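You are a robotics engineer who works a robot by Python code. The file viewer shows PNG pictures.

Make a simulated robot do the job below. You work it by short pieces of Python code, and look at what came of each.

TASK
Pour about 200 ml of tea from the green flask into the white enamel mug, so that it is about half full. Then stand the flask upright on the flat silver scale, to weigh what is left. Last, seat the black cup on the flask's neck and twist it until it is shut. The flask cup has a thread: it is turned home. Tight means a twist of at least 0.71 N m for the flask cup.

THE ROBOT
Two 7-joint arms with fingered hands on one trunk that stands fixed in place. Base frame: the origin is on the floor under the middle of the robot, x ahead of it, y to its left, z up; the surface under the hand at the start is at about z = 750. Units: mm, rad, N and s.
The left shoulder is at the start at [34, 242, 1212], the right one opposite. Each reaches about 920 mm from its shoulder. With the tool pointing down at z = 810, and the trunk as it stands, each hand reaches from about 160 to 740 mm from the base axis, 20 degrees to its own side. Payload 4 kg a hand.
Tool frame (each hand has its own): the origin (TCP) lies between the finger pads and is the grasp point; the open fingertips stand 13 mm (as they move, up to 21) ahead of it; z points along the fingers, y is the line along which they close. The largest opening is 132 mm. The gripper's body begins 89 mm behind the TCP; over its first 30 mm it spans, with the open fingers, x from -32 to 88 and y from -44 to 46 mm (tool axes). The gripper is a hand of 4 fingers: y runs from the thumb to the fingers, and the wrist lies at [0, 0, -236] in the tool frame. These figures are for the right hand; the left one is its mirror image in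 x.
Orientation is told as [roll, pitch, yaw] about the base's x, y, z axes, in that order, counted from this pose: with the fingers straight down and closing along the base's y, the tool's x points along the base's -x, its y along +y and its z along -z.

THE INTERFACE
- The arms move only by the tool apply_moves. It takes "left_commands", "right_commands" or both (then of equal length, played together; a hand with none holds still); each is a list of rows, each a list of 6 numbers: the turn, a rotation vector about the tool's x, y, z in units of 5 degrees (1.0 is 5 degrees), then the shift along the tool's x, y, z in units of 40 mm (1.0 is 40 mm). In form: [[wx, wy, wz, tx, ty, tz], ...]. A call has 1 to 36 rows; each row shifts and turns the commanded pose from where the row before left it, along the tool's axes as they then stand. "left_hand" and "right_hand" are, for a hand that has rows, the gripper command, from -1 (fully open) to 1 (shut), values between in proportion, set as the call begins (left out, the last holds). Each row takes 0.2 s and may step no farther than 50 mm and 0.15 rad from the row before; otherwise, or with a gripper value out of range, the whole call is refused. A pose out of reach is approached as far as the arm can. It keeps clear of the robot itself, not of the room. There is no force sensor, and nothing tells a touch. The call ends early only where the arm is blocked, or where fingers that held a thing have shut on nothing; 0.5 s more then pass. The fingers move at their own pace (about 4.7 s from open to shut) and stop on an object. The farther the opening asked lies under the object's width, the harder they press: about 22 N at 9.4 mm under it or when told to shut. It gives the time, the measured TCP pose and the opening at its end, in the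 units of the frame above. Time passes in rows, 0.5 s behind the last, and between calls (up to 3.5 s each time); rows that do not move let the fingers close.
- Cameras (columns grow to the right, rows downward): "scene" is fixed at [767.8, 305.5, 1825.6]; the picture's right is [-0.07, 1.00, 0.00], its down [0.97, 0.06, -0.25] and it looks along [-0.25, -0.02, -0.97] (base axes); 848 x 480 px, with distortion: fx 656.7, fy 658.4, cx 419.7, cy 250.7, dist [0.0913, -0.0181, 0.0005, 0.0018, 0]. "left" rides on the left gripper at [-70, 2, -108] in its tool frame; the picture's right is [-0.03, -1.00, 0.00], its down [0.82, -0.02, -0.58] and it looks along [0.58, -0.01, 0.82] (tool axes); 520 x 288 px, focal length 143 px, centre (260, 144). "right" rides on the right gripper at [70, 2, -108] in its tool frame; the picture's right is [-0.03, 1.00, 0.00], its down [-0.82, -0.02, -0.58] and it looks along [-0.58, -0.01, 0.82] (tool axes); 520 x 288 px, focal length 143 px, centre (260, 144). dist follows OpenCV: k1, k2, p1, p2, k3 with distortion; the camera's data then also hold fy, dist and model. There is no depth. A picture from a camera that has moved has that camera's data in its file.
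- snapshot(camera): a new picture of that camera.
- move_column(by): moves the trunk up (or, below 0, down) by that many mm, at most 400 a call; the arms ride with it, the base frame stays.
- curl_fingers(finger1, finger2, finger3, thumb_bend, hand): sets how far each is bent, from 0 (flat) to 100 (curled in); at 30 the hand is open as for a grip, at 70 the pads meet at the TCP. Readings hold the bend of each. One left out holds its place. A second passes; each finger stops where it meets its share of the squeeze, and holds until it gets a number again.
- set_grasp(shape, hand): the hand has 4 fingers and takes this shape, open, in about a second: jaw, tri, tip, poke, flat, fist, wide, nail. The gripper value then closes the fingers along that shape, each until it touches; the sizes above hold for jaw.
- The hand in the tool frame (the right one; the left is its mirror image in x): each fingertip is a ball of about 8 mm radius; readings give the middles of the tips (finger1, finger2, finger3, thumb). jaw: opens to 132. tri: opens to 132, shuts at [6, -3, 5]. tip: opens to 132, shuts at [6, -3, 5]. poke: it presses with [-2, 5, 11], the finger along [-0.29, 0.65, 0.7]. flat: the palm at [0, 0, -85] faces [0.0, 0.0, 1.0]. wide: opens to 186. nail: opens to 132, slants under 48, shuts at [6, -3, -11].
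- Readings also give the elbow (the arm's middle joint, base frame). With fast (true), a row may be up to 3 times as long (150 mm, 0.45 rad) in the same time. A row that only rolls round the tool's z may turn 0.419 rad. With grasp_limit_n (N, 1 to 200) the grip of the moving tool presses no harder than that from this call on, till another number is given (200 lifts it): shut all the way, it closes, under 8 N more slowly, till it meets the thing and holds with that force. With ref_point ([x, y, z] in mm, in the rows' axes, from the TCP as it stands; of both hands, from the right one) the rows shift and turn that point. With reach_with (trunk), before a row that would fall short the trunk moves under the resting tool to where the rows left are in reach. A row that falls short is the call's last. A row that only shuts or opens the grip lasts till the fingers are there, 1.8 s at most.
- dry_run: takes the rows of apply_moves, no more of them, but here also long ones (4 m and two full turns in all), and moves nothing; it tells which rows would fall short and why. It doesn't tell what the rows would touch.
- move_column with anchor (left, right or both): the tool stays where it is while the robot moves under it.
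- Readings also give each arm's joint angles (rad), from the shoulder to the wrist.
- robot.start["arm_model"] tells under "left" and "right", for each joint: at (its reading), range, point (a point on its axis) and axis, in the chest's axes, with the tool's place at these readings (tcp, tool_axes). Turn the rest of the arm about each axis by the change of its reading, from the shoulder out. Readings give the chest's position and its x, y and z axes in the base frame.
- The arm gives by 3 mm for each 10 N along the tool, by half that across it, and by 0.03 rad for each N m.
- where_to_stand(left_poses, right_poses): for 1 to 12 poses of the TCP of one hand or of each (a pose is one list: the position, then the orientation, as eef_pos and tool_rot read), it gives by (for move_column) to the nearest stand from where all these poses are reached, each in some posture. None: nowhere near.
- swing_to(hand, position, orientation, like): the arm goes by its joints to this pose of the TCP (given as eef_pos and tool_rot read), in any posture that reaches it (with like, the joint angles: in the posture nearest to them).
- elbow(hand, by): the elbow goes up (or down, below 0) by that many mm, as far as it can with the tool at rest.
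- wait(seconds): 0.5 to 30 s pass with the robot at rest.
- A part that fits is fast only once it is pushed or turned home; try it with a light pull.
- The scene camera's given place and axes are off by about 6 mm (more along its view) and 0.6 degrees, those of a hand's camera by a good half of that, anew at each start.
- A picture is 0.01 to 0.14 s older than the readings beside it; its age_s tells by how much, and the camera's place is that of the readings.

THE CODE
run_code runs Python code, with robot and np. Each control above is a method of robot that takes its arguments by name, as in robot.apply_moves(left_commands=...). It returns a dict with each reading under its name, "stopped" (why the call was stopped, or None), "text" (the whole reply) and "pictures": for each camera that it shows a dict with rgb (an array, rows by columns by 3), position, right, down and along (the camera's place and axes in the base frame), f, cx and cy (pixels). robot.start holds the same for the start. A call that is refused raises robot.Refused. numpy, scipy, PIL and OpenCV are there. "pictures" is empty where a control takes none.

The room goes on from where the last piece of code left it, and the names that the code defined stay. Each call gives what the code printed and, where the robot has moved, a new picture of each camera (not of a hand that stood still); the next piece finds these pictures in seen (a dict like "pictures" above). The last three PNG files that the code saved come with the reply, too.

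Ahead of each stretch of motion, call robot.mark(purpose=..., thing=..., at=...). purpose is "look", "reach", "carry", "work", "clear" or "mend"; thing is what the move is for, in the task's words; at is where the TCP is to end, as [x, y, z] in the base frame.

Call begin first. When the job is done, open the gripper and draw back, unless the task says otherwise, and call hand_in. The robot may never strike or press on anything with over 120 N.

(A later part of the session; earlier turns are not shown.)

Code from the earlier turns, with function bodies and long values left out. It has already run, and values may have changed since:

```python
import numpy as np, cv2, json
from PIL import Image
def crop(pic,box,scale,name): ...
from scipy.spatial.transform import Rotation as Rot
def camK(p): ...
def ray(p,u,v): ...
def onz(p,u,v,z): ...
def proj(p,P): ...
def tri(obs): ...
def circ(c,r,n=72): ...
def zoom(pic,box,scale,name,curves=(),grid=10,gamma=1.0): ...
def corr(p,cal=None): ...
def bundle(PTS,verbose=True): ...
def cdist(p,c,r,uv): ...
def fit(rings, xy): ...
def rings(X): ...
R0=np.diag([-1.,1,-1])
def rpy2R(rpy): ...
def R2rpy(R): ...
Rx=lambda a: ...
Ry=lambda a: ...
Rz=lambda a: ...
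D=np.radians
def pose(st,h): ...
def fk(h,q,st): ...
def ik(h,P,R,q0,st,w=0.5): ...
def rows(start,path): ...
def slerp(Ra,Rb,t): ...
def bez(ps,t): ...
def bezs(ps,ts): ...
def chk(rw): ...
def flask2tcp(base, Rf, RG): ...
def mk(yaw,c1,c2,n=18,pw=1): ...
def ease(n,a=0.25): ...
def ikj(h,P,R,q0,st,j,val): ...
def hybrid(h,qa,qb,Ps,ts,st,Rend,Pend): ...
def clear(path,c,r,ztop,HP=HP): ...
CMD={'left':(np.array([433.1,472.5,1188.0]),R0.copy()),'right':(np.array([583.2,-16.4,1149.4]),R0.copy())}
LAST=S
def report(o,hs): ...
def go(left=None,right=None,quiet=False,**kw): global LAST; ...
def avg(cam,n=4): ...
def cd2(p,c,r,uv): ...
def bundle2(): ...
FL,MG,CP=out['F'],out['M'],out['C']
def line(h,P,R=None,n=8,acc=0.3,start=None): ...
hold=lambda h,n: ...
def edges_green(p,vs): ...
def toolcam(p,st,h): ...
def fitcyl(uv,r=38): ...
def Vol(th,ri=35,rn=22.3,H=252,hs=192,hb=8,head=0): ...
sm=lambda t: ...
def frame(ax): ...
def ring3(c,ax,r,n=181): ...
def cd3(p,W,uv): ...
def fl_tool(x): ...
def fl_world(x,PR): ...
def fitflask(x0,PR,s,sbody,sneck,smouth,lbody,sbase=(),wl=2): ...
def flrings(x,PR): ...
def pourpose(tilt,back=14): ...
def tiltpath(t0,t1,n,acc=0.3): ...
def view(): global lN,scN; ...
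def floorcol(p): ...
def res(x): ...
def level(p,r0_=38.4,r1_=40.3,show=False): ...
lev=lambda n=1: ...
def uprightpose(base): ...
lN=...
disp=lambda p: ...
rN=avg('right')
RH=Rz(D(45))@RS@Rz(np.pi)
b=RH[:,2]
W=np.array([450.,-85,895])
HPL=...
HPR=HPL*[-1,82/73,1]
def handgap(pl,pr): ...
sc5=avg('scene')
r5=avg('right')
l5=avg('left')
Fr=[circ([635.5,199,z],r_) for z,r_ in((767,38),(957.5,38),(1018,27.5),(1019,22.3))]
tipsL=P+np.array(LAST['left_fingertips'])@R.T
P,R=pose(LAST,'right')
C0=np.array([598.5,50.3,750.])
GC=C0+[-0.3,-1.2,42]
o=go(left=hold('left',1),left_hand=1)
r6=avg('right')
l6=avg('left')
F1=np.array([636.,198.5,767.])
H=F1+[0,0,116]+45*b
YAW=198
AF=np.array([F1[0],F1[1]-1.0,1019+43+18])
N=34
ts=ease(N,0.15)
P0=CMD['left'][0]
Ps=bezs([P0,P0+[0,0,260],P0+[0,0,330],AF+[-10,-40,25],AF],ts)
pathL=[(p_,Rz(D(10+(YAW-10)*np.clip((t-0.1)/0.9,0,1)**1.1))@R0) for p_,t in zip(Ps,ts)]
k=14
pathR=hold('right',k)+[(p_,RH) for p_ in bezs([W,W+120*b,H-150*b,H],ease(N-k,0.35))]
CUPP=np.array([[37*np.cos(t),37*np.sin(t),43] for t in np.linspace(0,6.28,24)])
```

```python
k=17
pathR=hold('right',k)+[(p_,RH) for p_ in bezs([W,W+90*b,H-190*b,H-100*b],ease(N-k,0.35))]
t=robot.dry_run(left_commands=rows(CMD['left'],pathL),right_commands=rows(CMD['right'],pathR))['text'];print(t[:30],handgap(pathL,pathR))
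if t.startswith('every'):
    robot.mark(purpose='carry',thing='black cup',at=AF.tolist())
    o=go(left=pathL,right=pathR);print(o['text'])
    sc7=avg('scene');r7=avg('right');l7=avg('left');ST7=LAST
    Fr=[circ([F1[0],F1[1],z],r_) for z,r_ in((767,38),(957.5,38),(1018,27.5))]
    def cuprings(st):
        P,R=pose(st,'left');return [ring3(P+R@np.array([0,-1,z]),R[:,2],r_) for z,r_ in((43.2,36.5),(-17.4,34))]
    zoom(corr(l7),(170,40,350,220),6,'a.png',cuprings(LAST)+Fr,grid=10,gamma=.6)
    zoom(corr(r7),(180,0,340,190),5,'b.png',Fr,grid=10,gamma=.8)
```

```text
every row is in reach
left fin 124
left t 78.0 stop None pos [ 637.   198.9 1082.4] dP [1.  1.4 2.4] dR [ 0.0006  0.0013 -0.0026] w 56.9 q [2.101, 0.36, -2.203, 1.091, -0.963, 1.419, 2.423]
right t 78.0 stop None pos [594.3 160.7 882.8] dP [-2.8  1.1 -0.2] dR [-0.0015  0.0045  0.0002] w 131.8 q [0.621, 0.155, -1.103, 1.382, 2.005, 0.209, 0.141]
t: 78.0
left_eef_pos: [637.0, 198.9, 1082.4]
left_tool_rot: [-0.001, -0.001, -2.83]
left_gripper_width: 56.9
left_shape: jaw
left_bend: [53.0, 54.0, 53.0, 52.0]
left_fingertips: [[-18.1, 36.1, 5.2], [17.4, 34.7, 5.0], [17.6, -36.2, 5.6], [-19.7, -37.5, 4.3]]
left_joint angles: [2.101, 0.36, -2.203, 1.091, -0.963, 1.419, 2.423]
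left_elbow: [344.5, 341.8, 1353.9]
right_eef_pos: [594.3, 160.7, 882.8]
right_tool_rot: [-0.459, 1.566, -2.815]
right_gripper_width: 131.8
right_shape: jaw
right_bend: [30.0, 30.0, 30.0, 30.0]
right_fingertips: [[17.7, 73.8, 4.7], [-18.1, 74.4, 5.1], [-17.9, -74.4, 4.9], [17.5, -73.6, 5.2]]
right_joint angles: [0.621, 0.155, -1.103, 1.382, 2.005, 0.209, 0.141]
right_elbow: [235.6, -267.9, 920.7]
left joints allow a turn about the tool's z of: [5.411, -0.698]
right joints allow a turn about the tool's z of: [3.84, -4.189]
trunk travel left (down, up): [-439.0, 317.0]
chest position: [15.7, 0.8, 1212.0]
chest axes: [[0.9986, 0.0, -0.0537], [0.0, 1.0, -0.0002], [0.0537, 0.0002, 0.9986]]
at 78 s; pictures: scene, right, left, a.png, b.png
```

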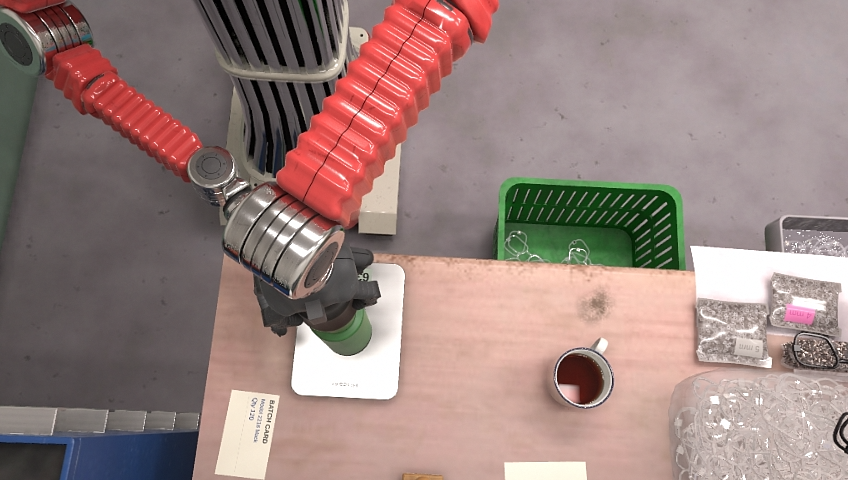

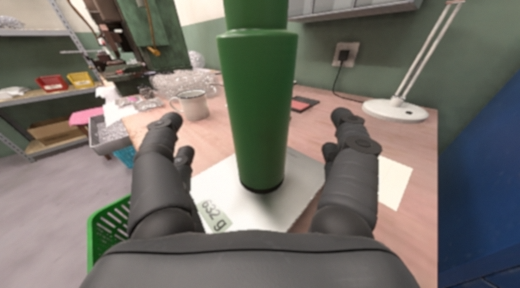

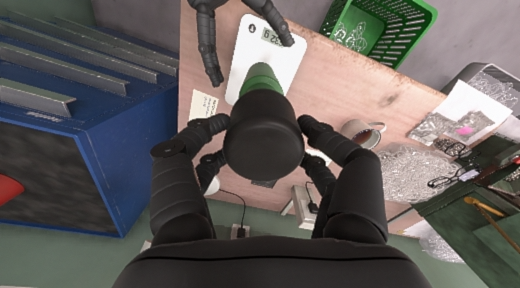

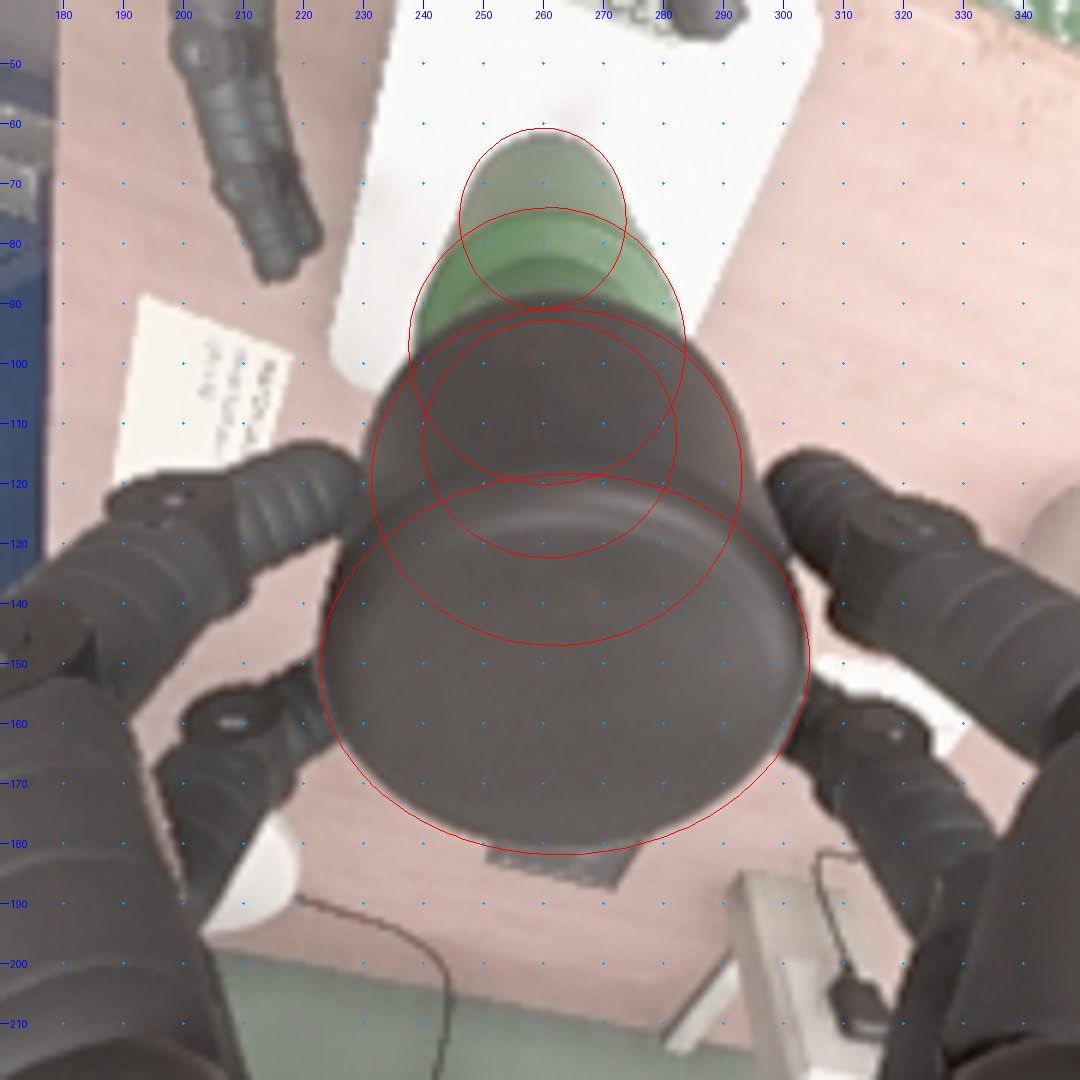

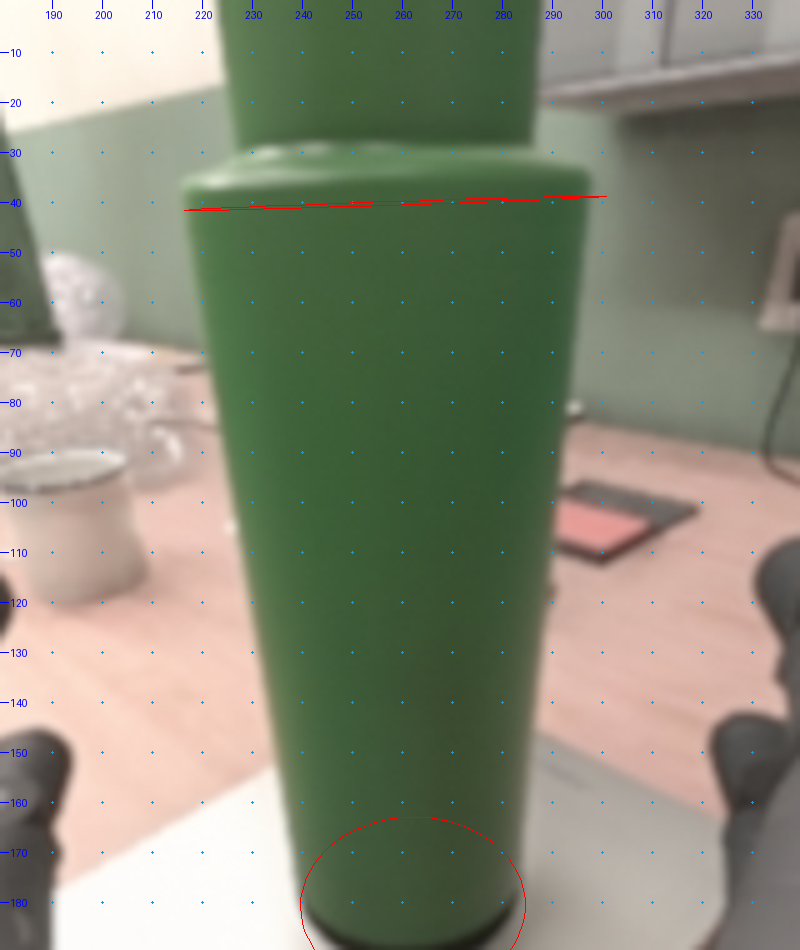

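```python
H=F1+[0,0,116]+46*b+[0.5,0,0]
robot.mark(purpose='reach',thing='green flask',at=H.tolist())
o=go(right=line('right',H,n=9,acc=0.45),right_hand=-0.55)
o=go(right=hold('right',14),right_hand=1);print(o['right_fingertips'],o['right_bend'])
sc8=avg('scene');r8=avg('right');l8=avg('left');ST8=LAST;report(LAST,['left'])
zoom(corr(l8),(210,40,320,150),8,'a.png',Fr,grid=10,gamma=.8)
zoom(corr(sc8),(280,265,390,375),8,'b.png',Fr+cuprings(LAST),grid=10,gamma=.8)
zoom(corr(sc7),(280,265,390,375),8,'c.png',Fr+cuprings(ST7),grid=10,gamma=.8)
```

```text
right t 80.3 stop None pos [667.9 233.2 884.4] dP [-1.1  2.2  1.4] dR [0.0005 0.0017 0.001 ] w 101.1 q [0.878, -0.115, -1.262, 0.84, 1.339, 0.272, 1.018]
right t 86.8 stop None pos [667.7 232.2 884.7] dP [-1.3  1.2  1.7] dR [-0.0035  0.0092 -0.0008] w 30.4 q [0.876, -0.115, -1.253, 0.84, 1.346, 0.26, 1.007]
[[18.3, 16.6, -0.2], [-18.0, 18.4, 0.8], [-18.8, -11.1, 0.1], [18.7, -17.2, 3.2]] [66.0, 65.0, 70.0, 62.0]
left t 86.8 stop None pos [ 636.8  198.5 1082.5] dP [0.8 1.  2.5] dR [ 0.0006  0.0013 -0.0046] w 56.9 q [2.101, 0.358, -2.203, 1.091, -0.963, 1.421, 2.421]
at 87 s; pictures: scene, right, a.png, b.png, c.png
```

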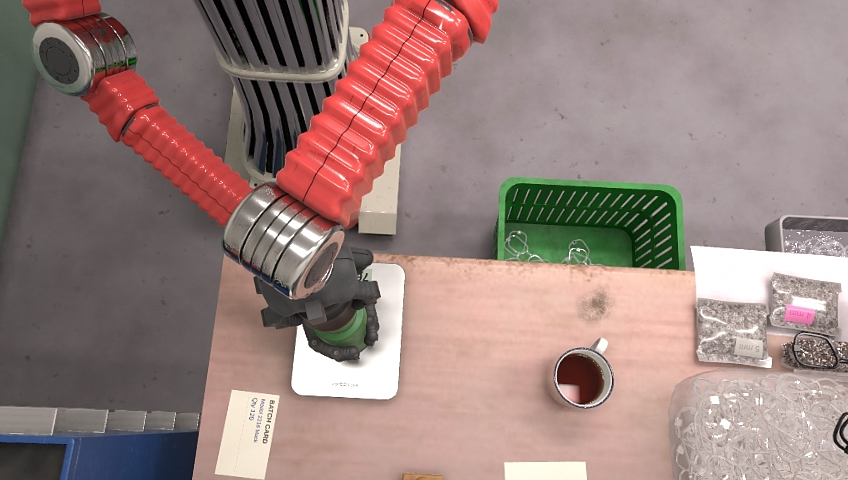

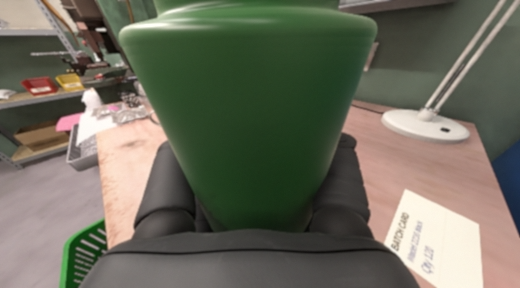

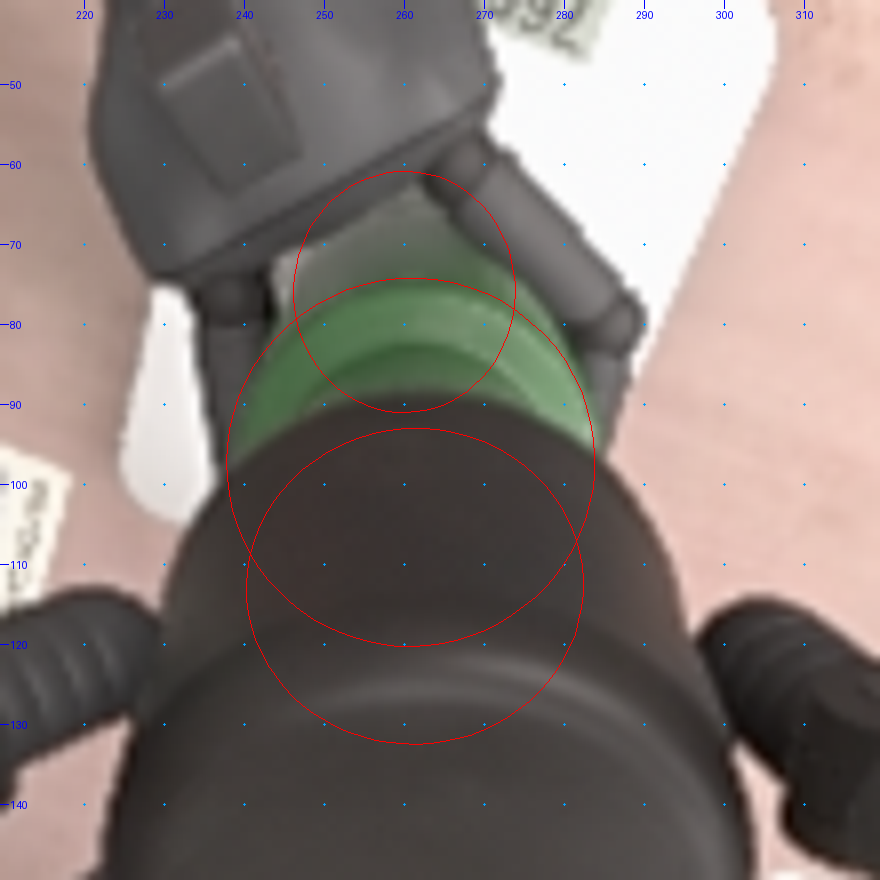

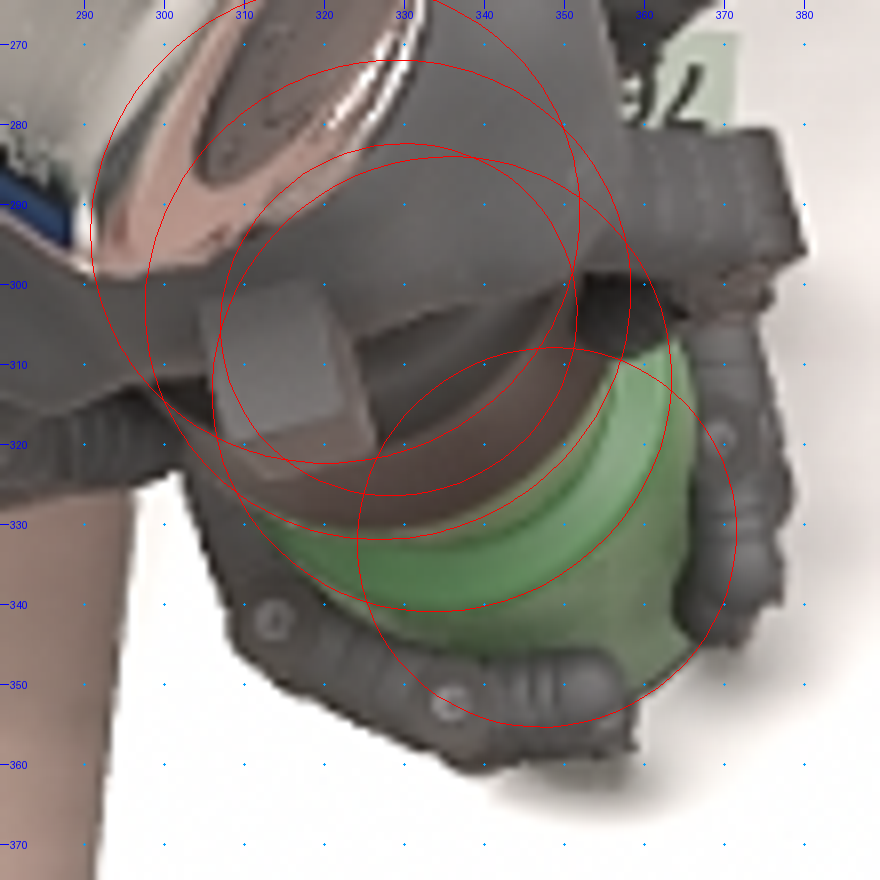

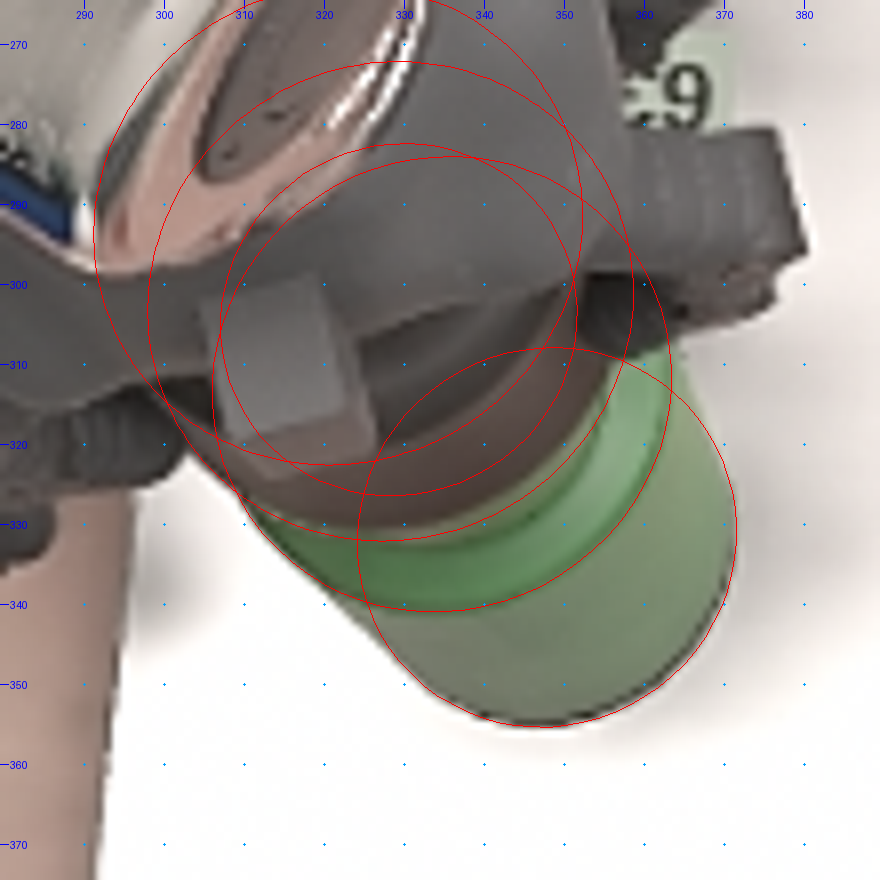

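```python
AX=np.array([638.2,197.7])
robot.mark(purpose='carry',thing='black cup',at=[AX[0],AX[1],1012])
P0,RL=CMD['left']
o=go(left=[(p_,RL) for p_ in bezs([P0,[AX[0],AX[1],1072],[AX[0],AX[1],1060],[AX[0],AX[1],1022]],ease(9,0.4))])
print(o['left_fingertips'])
def look(tag=''):
    global lN,rN
    lN=avg('left',2);rN=avg('right',2)
    A=zoom(corr(lN),(170,0,350,200),4,None,grid=0,gamma=.7);B=zoom(corr(rN),(100,0,400,100),4,None,grid=20,gamma=.7)
    A.save('a.png');B.save('b.png')
look()
```

```text
left t 89.1 stop None pos [ 638.   197.4 1024.8] dP [-0.2 -0.3  2.8] dR [ 0.0016  0.0016 -0.0046] w 56.9 q [2.023, 0.365, -2.222, 1.122, -1.004, 1.325, 2.442]
[[-18.2, 36.6, 5.2], [17.4, 34.7, 5.0], [18.1, -35.2, 4.8], [-19.7, -37.5, 4.3]]
at 89 s; pictures: scene, right, left, a.png, b.png
```

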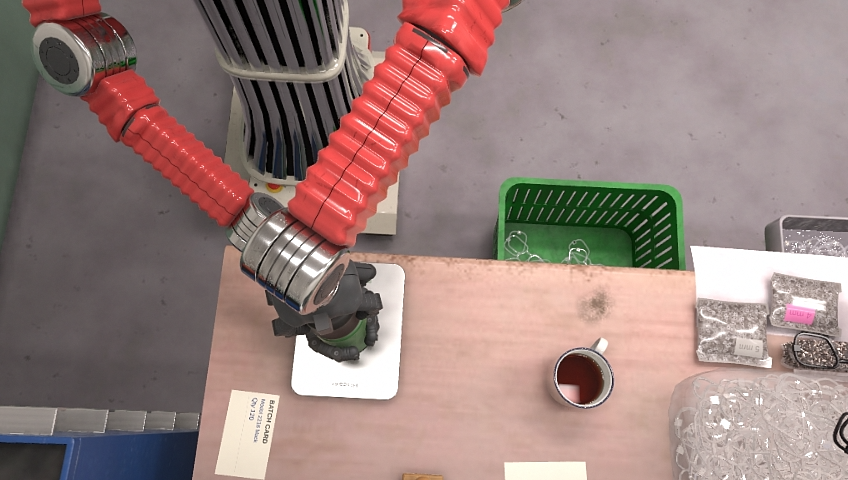

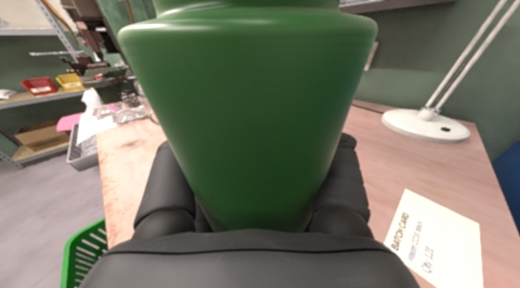

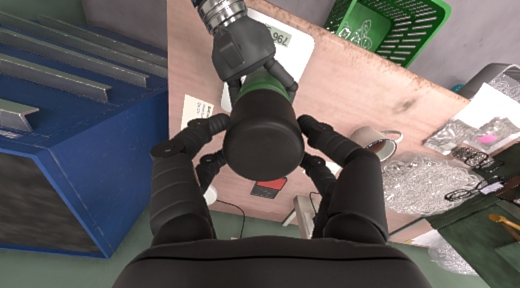

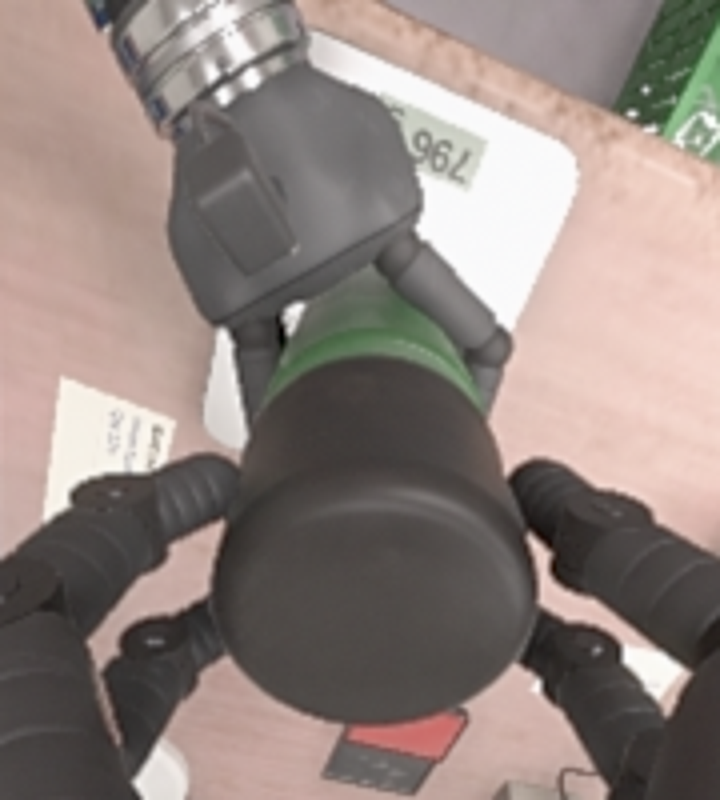

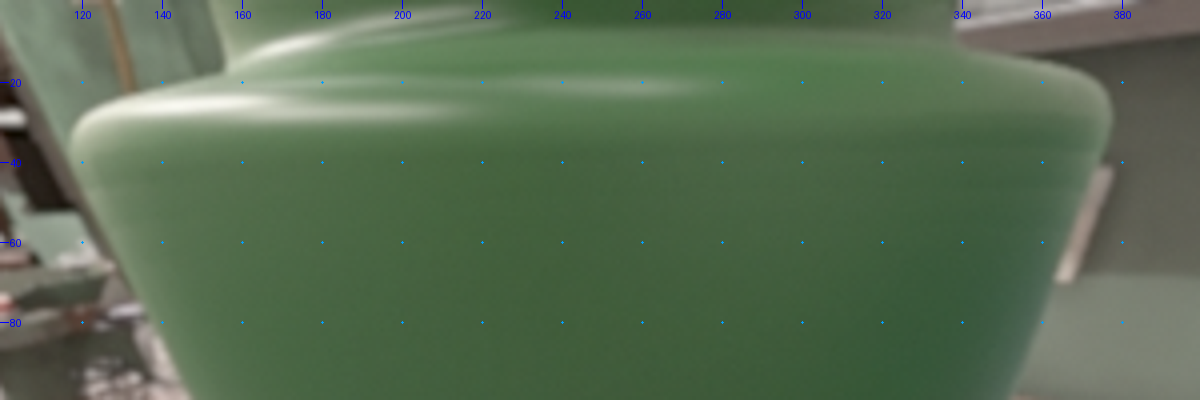

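```python
def dispimg(p):
    q=corr(p);xs=np.linspace(558,528,60);ys=np.linspace(235,165,140)
    Wp=np.array([[x,y,768] for x in xs for y in ys]);uv=proj(q,Wp).astype(np.float32).reshape(60,140,2)
    return cv2.remap(np.asarray(p['rgb'],np.float32),uv[...,0],uv[...,1],cv2.INTER_CUBIC).clip(0,255).astype(np.uint8)
ims=[dispimg(lN)]
for i in range(5):
    o=go(left=line('left',CMD['left'][0]+[0,0,-3.5],n=2))
    ims.append(dispimg(avg('left',1)))
    if pose(o,'left')[0][2]-CMD['left'][0][2]>3.7:break
print(o['left_fingertips'])
look();Image.fromarray(np.hstack(ims)).resize((280*len(ims),120)).save('c.png')
```

```text
left t 90.0 stop None pos [ 639.3  197.7 1020.3] dP [1.1 0.  1.8] dR [ 0.0016  0.0016 -0.0046] w 57.4 q [2.019, 0.368, -2.224, 1.127, -1.007, 1.316, 2.443]
left t 90.9 stop None pos [ 637.3  198.8 1015.2] dP [-0.9  1.1  0.2] dR [ 0.0016  0.0016 -0.0046] w 57.4 q [2.014, 0.37, -2.225, 1.131, -1.009, 1.309, 2.445]
left t 91.8 stop None pos [ 639.9  200.1 1013.9] dP [1.7 2.4 2.4] dR [ 0.      0.0032 -0.0046] w 57.4 q [2.009, 0.37, -2.225, 1.129, -1.011, 1.306, 2.443]
left t 92.7 stop None pos [ 639.5  199.9 1013.6] dP [1.3 2.2 5.6] dR [ 0.0013 -0.0006 -0.0026] w 57.4 q [2.009, 0.372, -2.225, 1.133, -1.012, 1.3, 2.447]
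[[-18.2, 36.6, 5.2], [17.4, 34.7, 5.0], [18.1, -35.2, 4.8], [-19.7, -37.5, 4.3]]
at 93 s; pictures: scene, left, a.png, b.png, c.png
```

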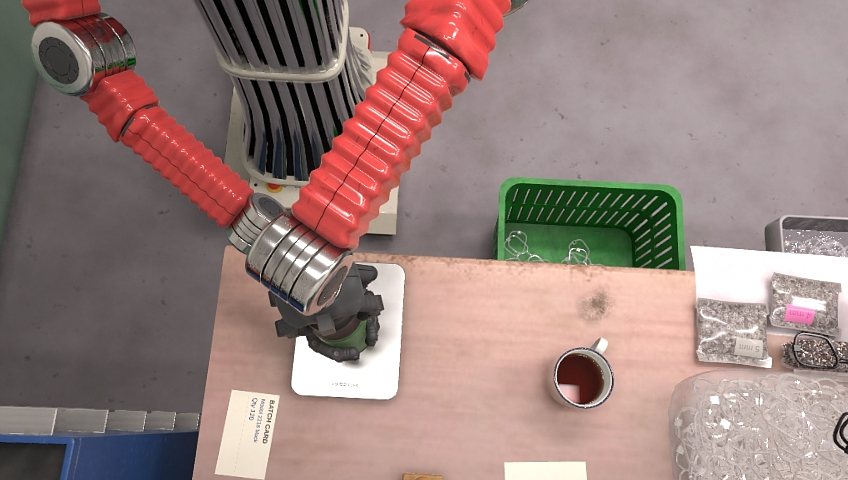

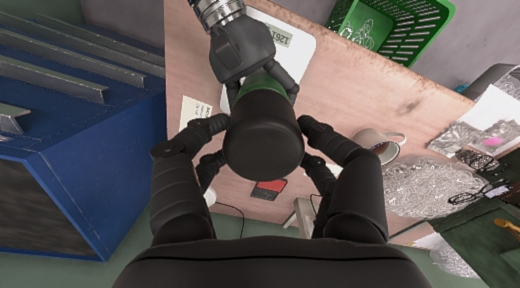

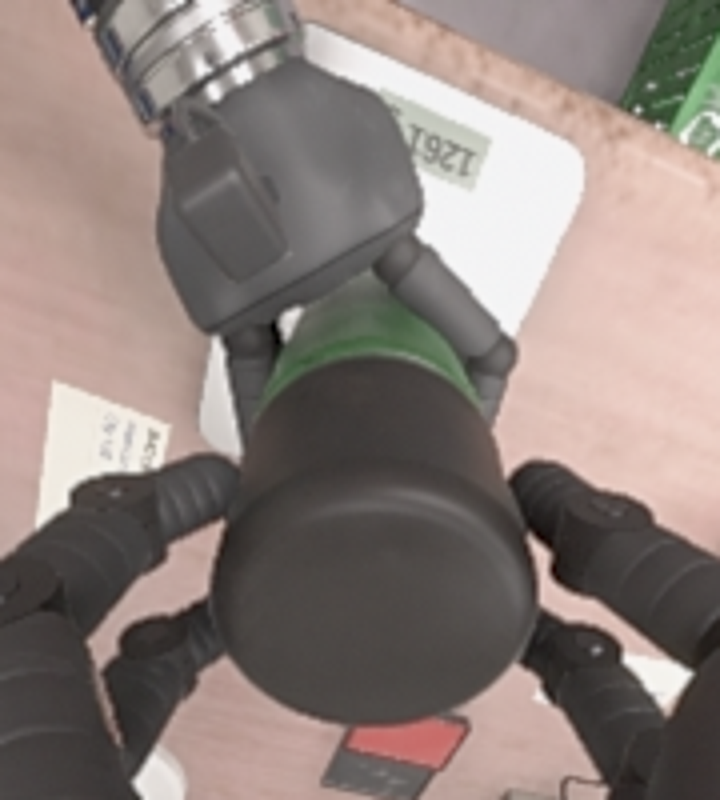

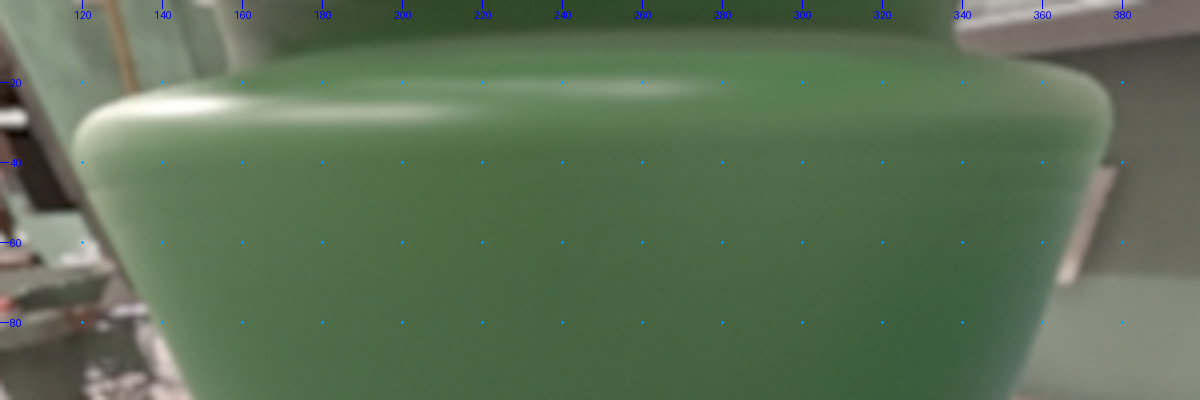

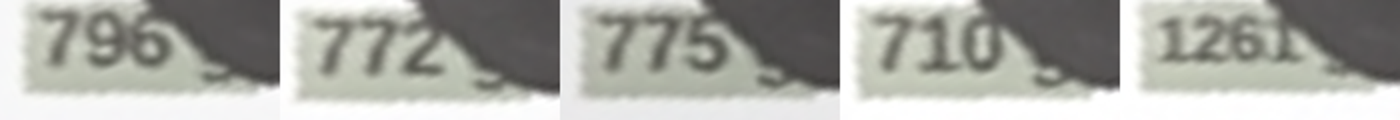

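```python
robot.mark(purpose='work',thing='black cup',at=[AX[0],AX[1],1008])
TW=0
def twist(deg,n,pitch=3.0,acc=0.25,**kw):
    global TW
    P0,Ra=CMD['left']
    o=go(left=[(P0+[0,0,-pitch*deg/360*t],Rz(-D(deg)*t)@Ra) for t in ease(n,acc)],**kw);TW+=deg
    lag=Rot.from_matrix(pose(o,'left')[1]@CMD['left'][1].T).as_rotvec()[2]
    lr=Rot.from_matrix(pose(o,'right')[1]@CMD['right'][1].T).as_rotvec()
    print('   TW',TW,'lag',round(lag,4),'right',lr.round(4),o['right_eef_pos'],o['left_fingertips'])
    return lag
for deg,n in((100,10),(50,5),(50,5),(50,5),(50,5)):
    lag=twist(deg,n)
    if lag>0.012 or LAST['stopped']:break
look()
```

```text
left t 95.2 stop None pos [ 637.6  199.4 1012.6] dP [-0.6  1.7  5.4] dR [-0.0038  0.0055  0.0046] w 57.3 q [1.906, 0.428, -2.007, 1.134, -1.196, 1.407, 0.763]
   TW 100 lag 0.0046 right [-0.0051  0.0106  0.0012] [668.8, 233.6, 884.6] [[-18.2, 36.6, 5.2], [18.2, 36.2, 4.4], [18.1, -35.2, 4.8], [-19.7, -37.5, 4.3]]
left t 96.7 stop None pos [ 638.3  198.8 1011.7] dP [0.1 1.1 5. ] dR [0.0049 0.001  0.0052] w 56.9 q [1.878, 0.438, -1.946, 1.14, -1.253, 1.436, -0.091]
   TW 150 lag 0.0052 right [-0.0029  0.0093  0.0022] [669.3, 233.2, 884.7] [[-18.2, 36.6, 5.2], [18.2, 36.2, 4.4], [18.1, -35.2, 4.8], [-19.7, -37.5, 4.3]]
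left t 98.2 stop None pos [ 638.7  198.1 1010.8] dP [0.5 0.4 4.5] dR [ 0.0062  0.0068 -0.0001] w 57.0 q [1.836, 0.447, -1.866, 1.131, -1.312, 1.48, -0.962]
   TW 200 lag -0.0001 right [-0.0022  0.0136  0.0012] [670.1, 232.0, 883.8] [[-18.2, 36.6, 5.2], [18.2, 36.2, 4.4], [18.1, -35.2, 4.8], [-19.7, -37.5, 4.3]]
left t 99.7 stop None pos [ 637.1  199.7 1010.3] dP [-1.1  2.   4.4] dR [ 0.0047 -0.0027  0.0076] w 57.1 q [1.81, 0.461, -1.819, 1.147, -1.356, 1.492, -1.813]
   TW 250 lag 0.0076 right [-0.0017  0.0117  0.0022] [669.7, 231.7, 883.8] [[-18.2, 36.6, 5.2], [18.2, 36.2, 4.4], [18.1, -35.2, 4.8], [-17.9, -36.6, 4.4]]
left t 101.2 stop None pos [ 637.7  199.4 1009. ] dP [-0.5  1.7  3.5] dR [-0.0039  0.0008  0.0042] w 57.5 q [1.787, 0.466, -1.775, 1.136, -1.381, 1.515, -2.697]
   TW 300 lag 0.0042 right [-0.004   0.0121  0.0022] [669.2, 232.3, 884.6] [[-18.2, 36.6, 5.2], [18.0, 34.5, 5.7], [18.1, -35.2, 4.8], [-17.9, -36.6, 4.4]]
at 101 s; pictures: scene, left, a.png, b.png
```

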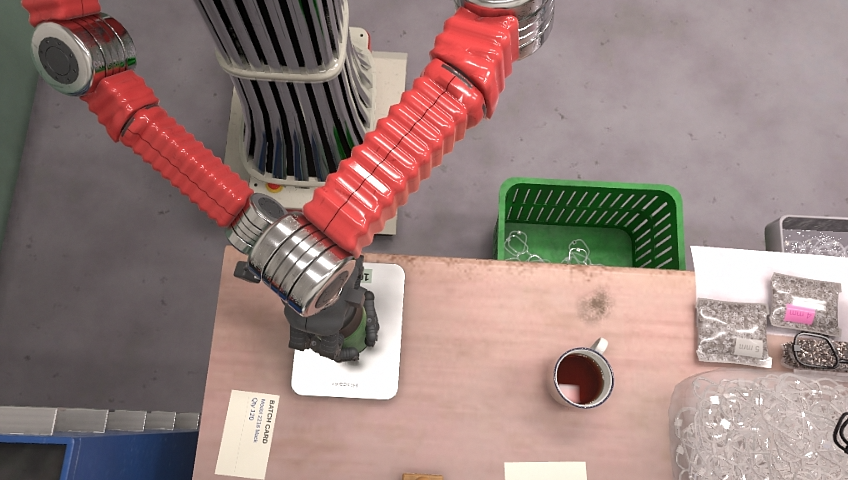

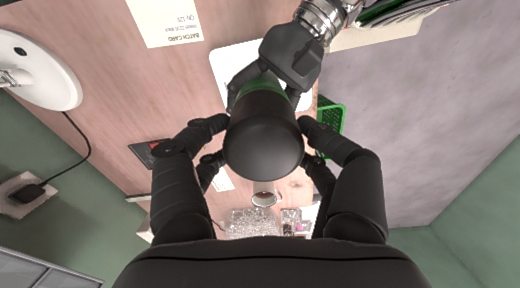

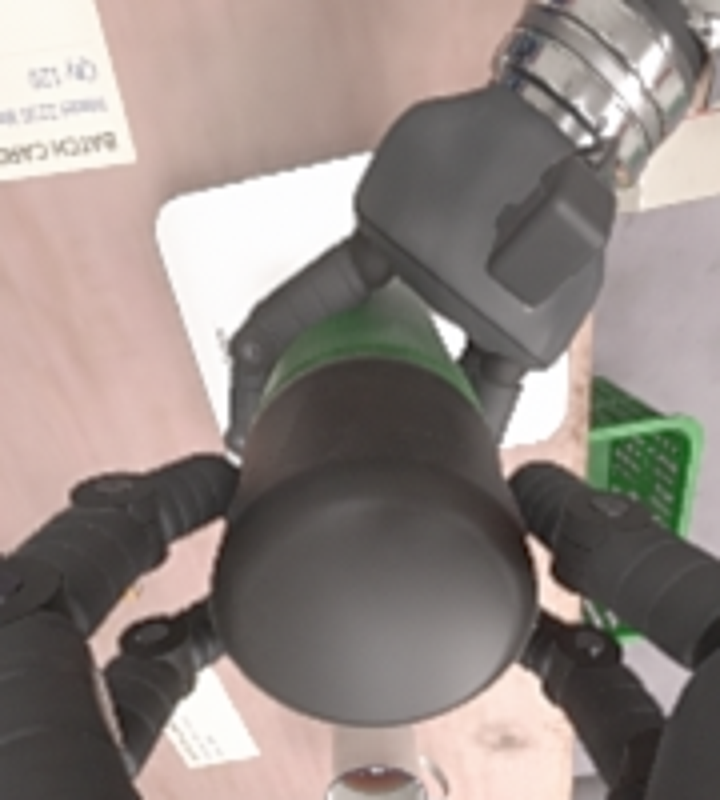

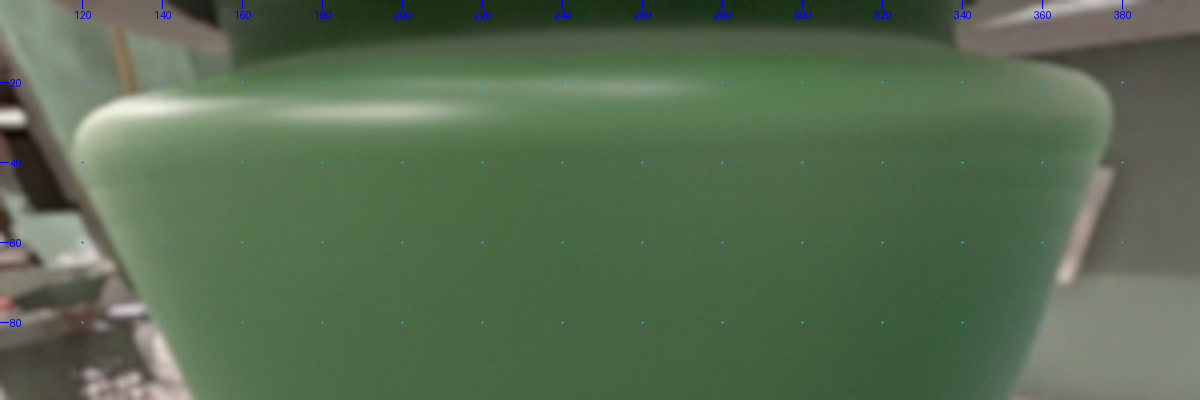

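```python
def regrip(deg,n):
    o=go(left=hold('left',1),left_hand=-0.25)
    assert o['left_gripper_width']>75
    P0,Ra=CMD['left']
    o=go(left=[(P0,Rz(D(deg)*t)@Ra) for t in ease(n,0.15)])
    o=go(left=hold('left',1),left_hand=1);print(o['left_fingertips'])
robot.mark(purpose='work',thing='black cup',at=[AX[0],AX[1],1004])
regrip(300,16)
for deg,n in((50,5),)*6:
    lag=twist(deg,n,pitch=5.0)
    if lag>0.012 or LAST['stopped']:break
look()
```

```text
left t 102.9 stop None pos [ 638.8  199.2 1007.3] dP [0.6 1.5 1.8] dR [ 0.0013  0.0059 -0.0018] w 82.2 q [1.784, 0.463, -1.775, 1.134, -1.381, 1.515, -2.7]
left t 106.6 stop None pos [ 639.9  199.  1006.9] dP [1.7 1.3 1.4] dR [-0.0003  0.001   0.0004] w 82.2 q [1.984, 0.382, -2.189, 1.133, -1.051, 1.312, 2.463]
left t 108.5 stop None pos [ 639.8  198.9 1006.1] dP [1.6 1.2 0.6] dR [ 0.0038  0.0012 -0.0036] w 58.5 q [1.983, 0.38, -2.189, 1.131, -1.052, 1.314, 2.459]
[[-17.5, 38.4, 5.1], [18.6, 34.7, 5.2], [18.1, -35.5, 4.5], [-19.2, -39.0, 4.7]]
left t 110.0 stop None pos [ 639.9  198.4 1005.7] dP [1.7 0.7 0.9] dR [-0.0022  0.0002  0.0179] w 58.3 q [1.93, 0.41, -2.077, 1.129, -1.145, 1.363, 1.634]
   TW 350 lag 0.0179 right [-0.0102  0.0093 -0.0188] [669.1, 231.8, 884.3] [[-17.5, 38.4, 5.1], [19.0, 33.7, 5.4], [18.1, -35.5, 4.5], [-21.0, -38.6, 5.0]]
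at 110 s; pictures: scene, right, left, a.png, b.png
```

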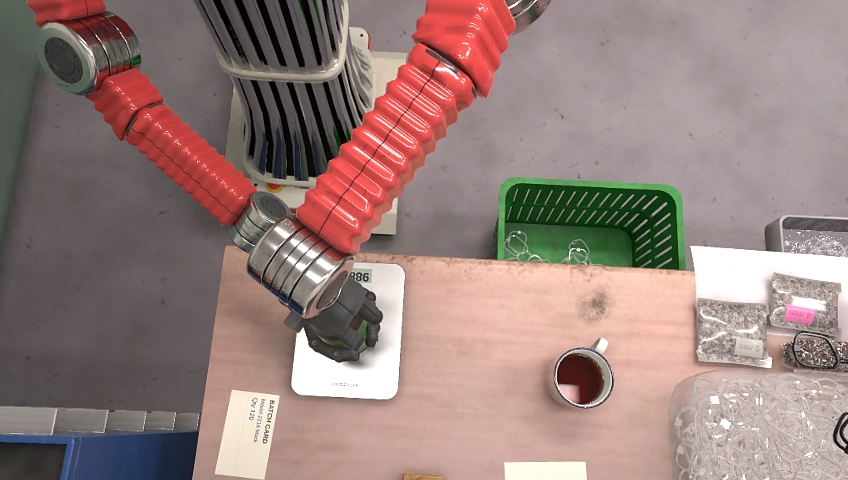

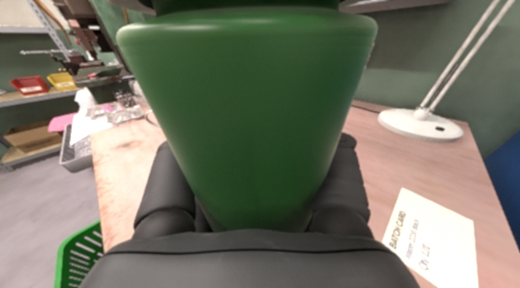

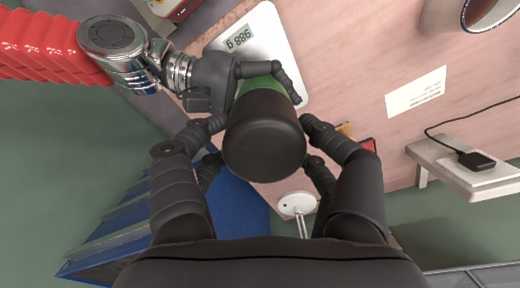

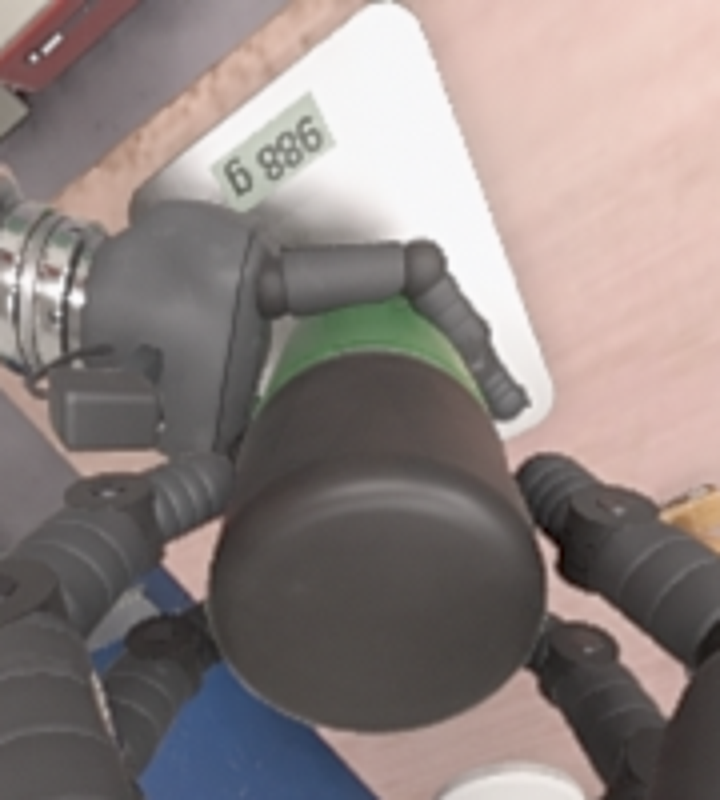

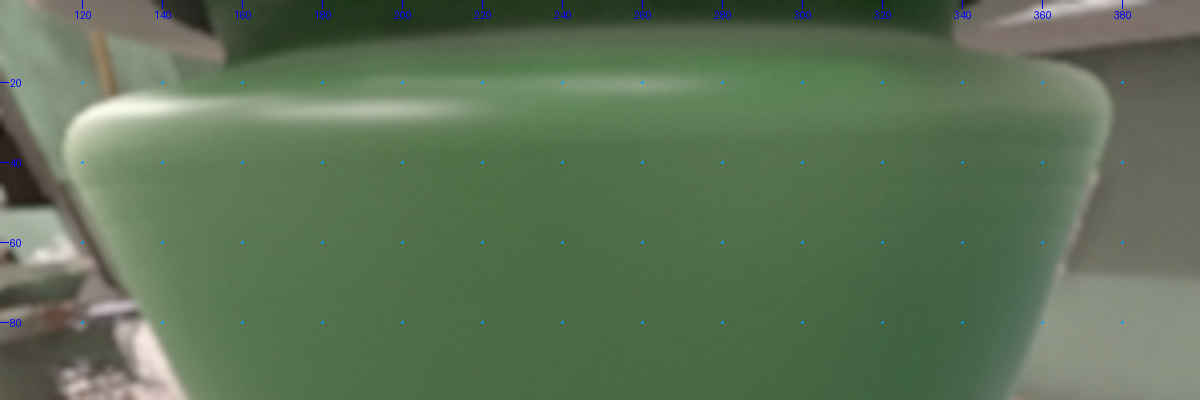

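```python
for i in range(3):
    lag=twist(8,3,pitch=5.0)
    if lag>0.031 or LAST['stopped']:break
print(LAST['right_fingertips'])
look()
```

```text
left t 111.1 stop None pos [ 639.9  198.4 1005.7] dP [1.7 0.7 1. ] dR [ 0.0017 -0.0027  0.0315] w 58.4 q [1.925, 0.415, -2.065, 1.136, -1.162, 1.367, 1.515]
   TW 358 lag 0.0315 right [-0.0113  0.0095 -0.0268] [670.2, 234.2, 884.7] [[-17.5, 38.4, 5.1], [17.7, 33.0, 5.9], [18.1, -35.5, 4.5], [-21.0, -38.6, 5.0]]
[[17.9, 17.3, 0.8], [-17.2, 18.3, 0.9], [-18.5, -12.1, 1.9], [18.7, -17.2, 3.2]]
at 111 s; pictures: scene, left, a.png, b.png
```

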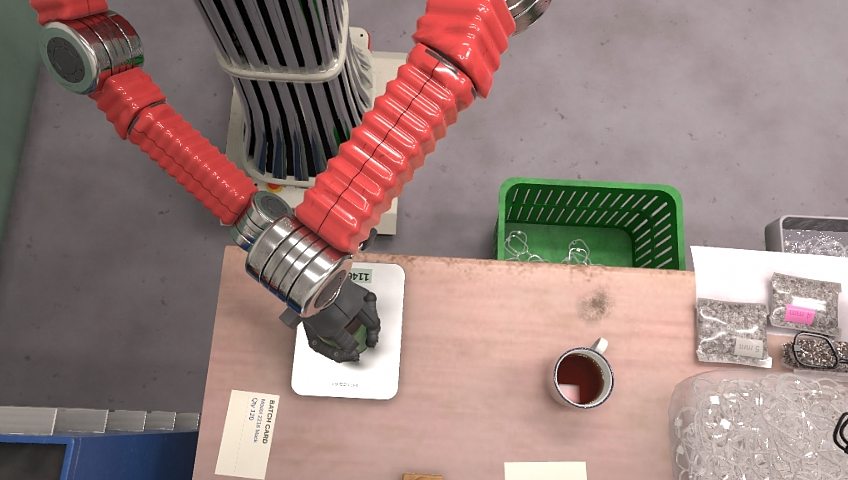

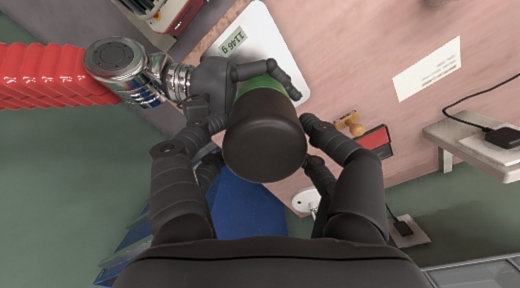

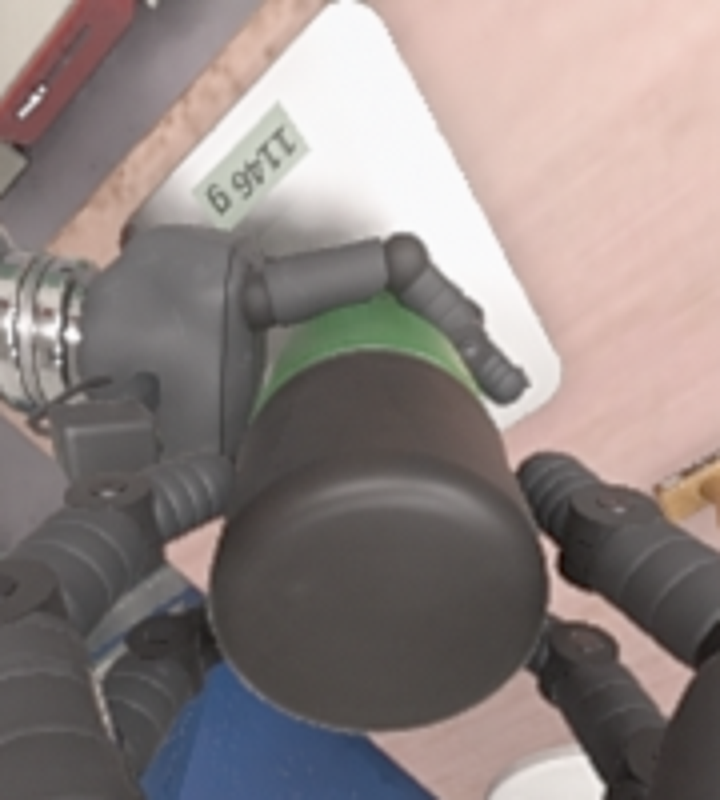

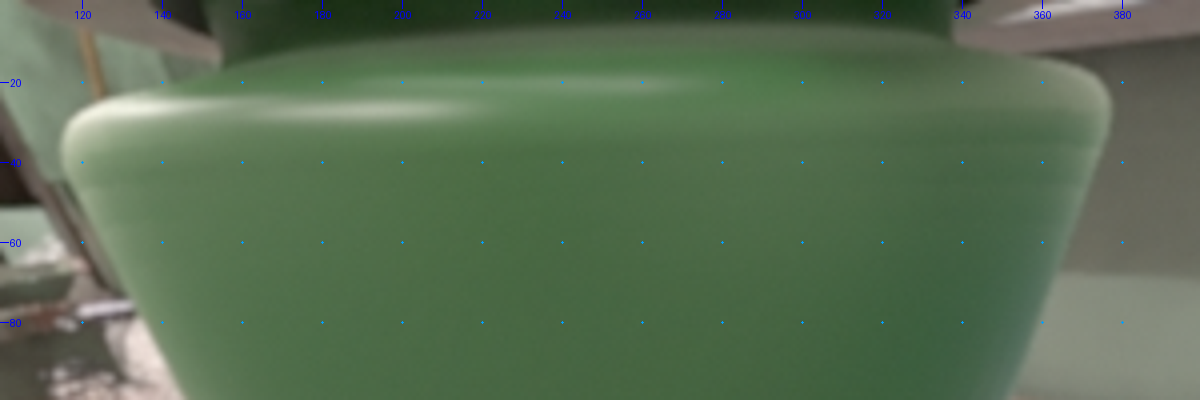

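```python
P0,Ra=CMD['left']
robot.mark(purpose='work',thing='black cup',at=(P0+[0,0,4]).tolist())
o=go(left=line('left',P0+[0,0,4],Rz(D(1.5))@Ra,n=3))
look()
```

```text
left t 112.2 stop None pos [ 640.3  198.7 1006. ] dP [ 2.1  1.  -2.7] dR [ 0.0024 -0.0018  0.0204] w 58.4 q [1.929, 0.414, -2.066, 1.138, -1.161, 1.368, 1.531]
at 112 s; pictures: scene, right, a.png, b.png
```

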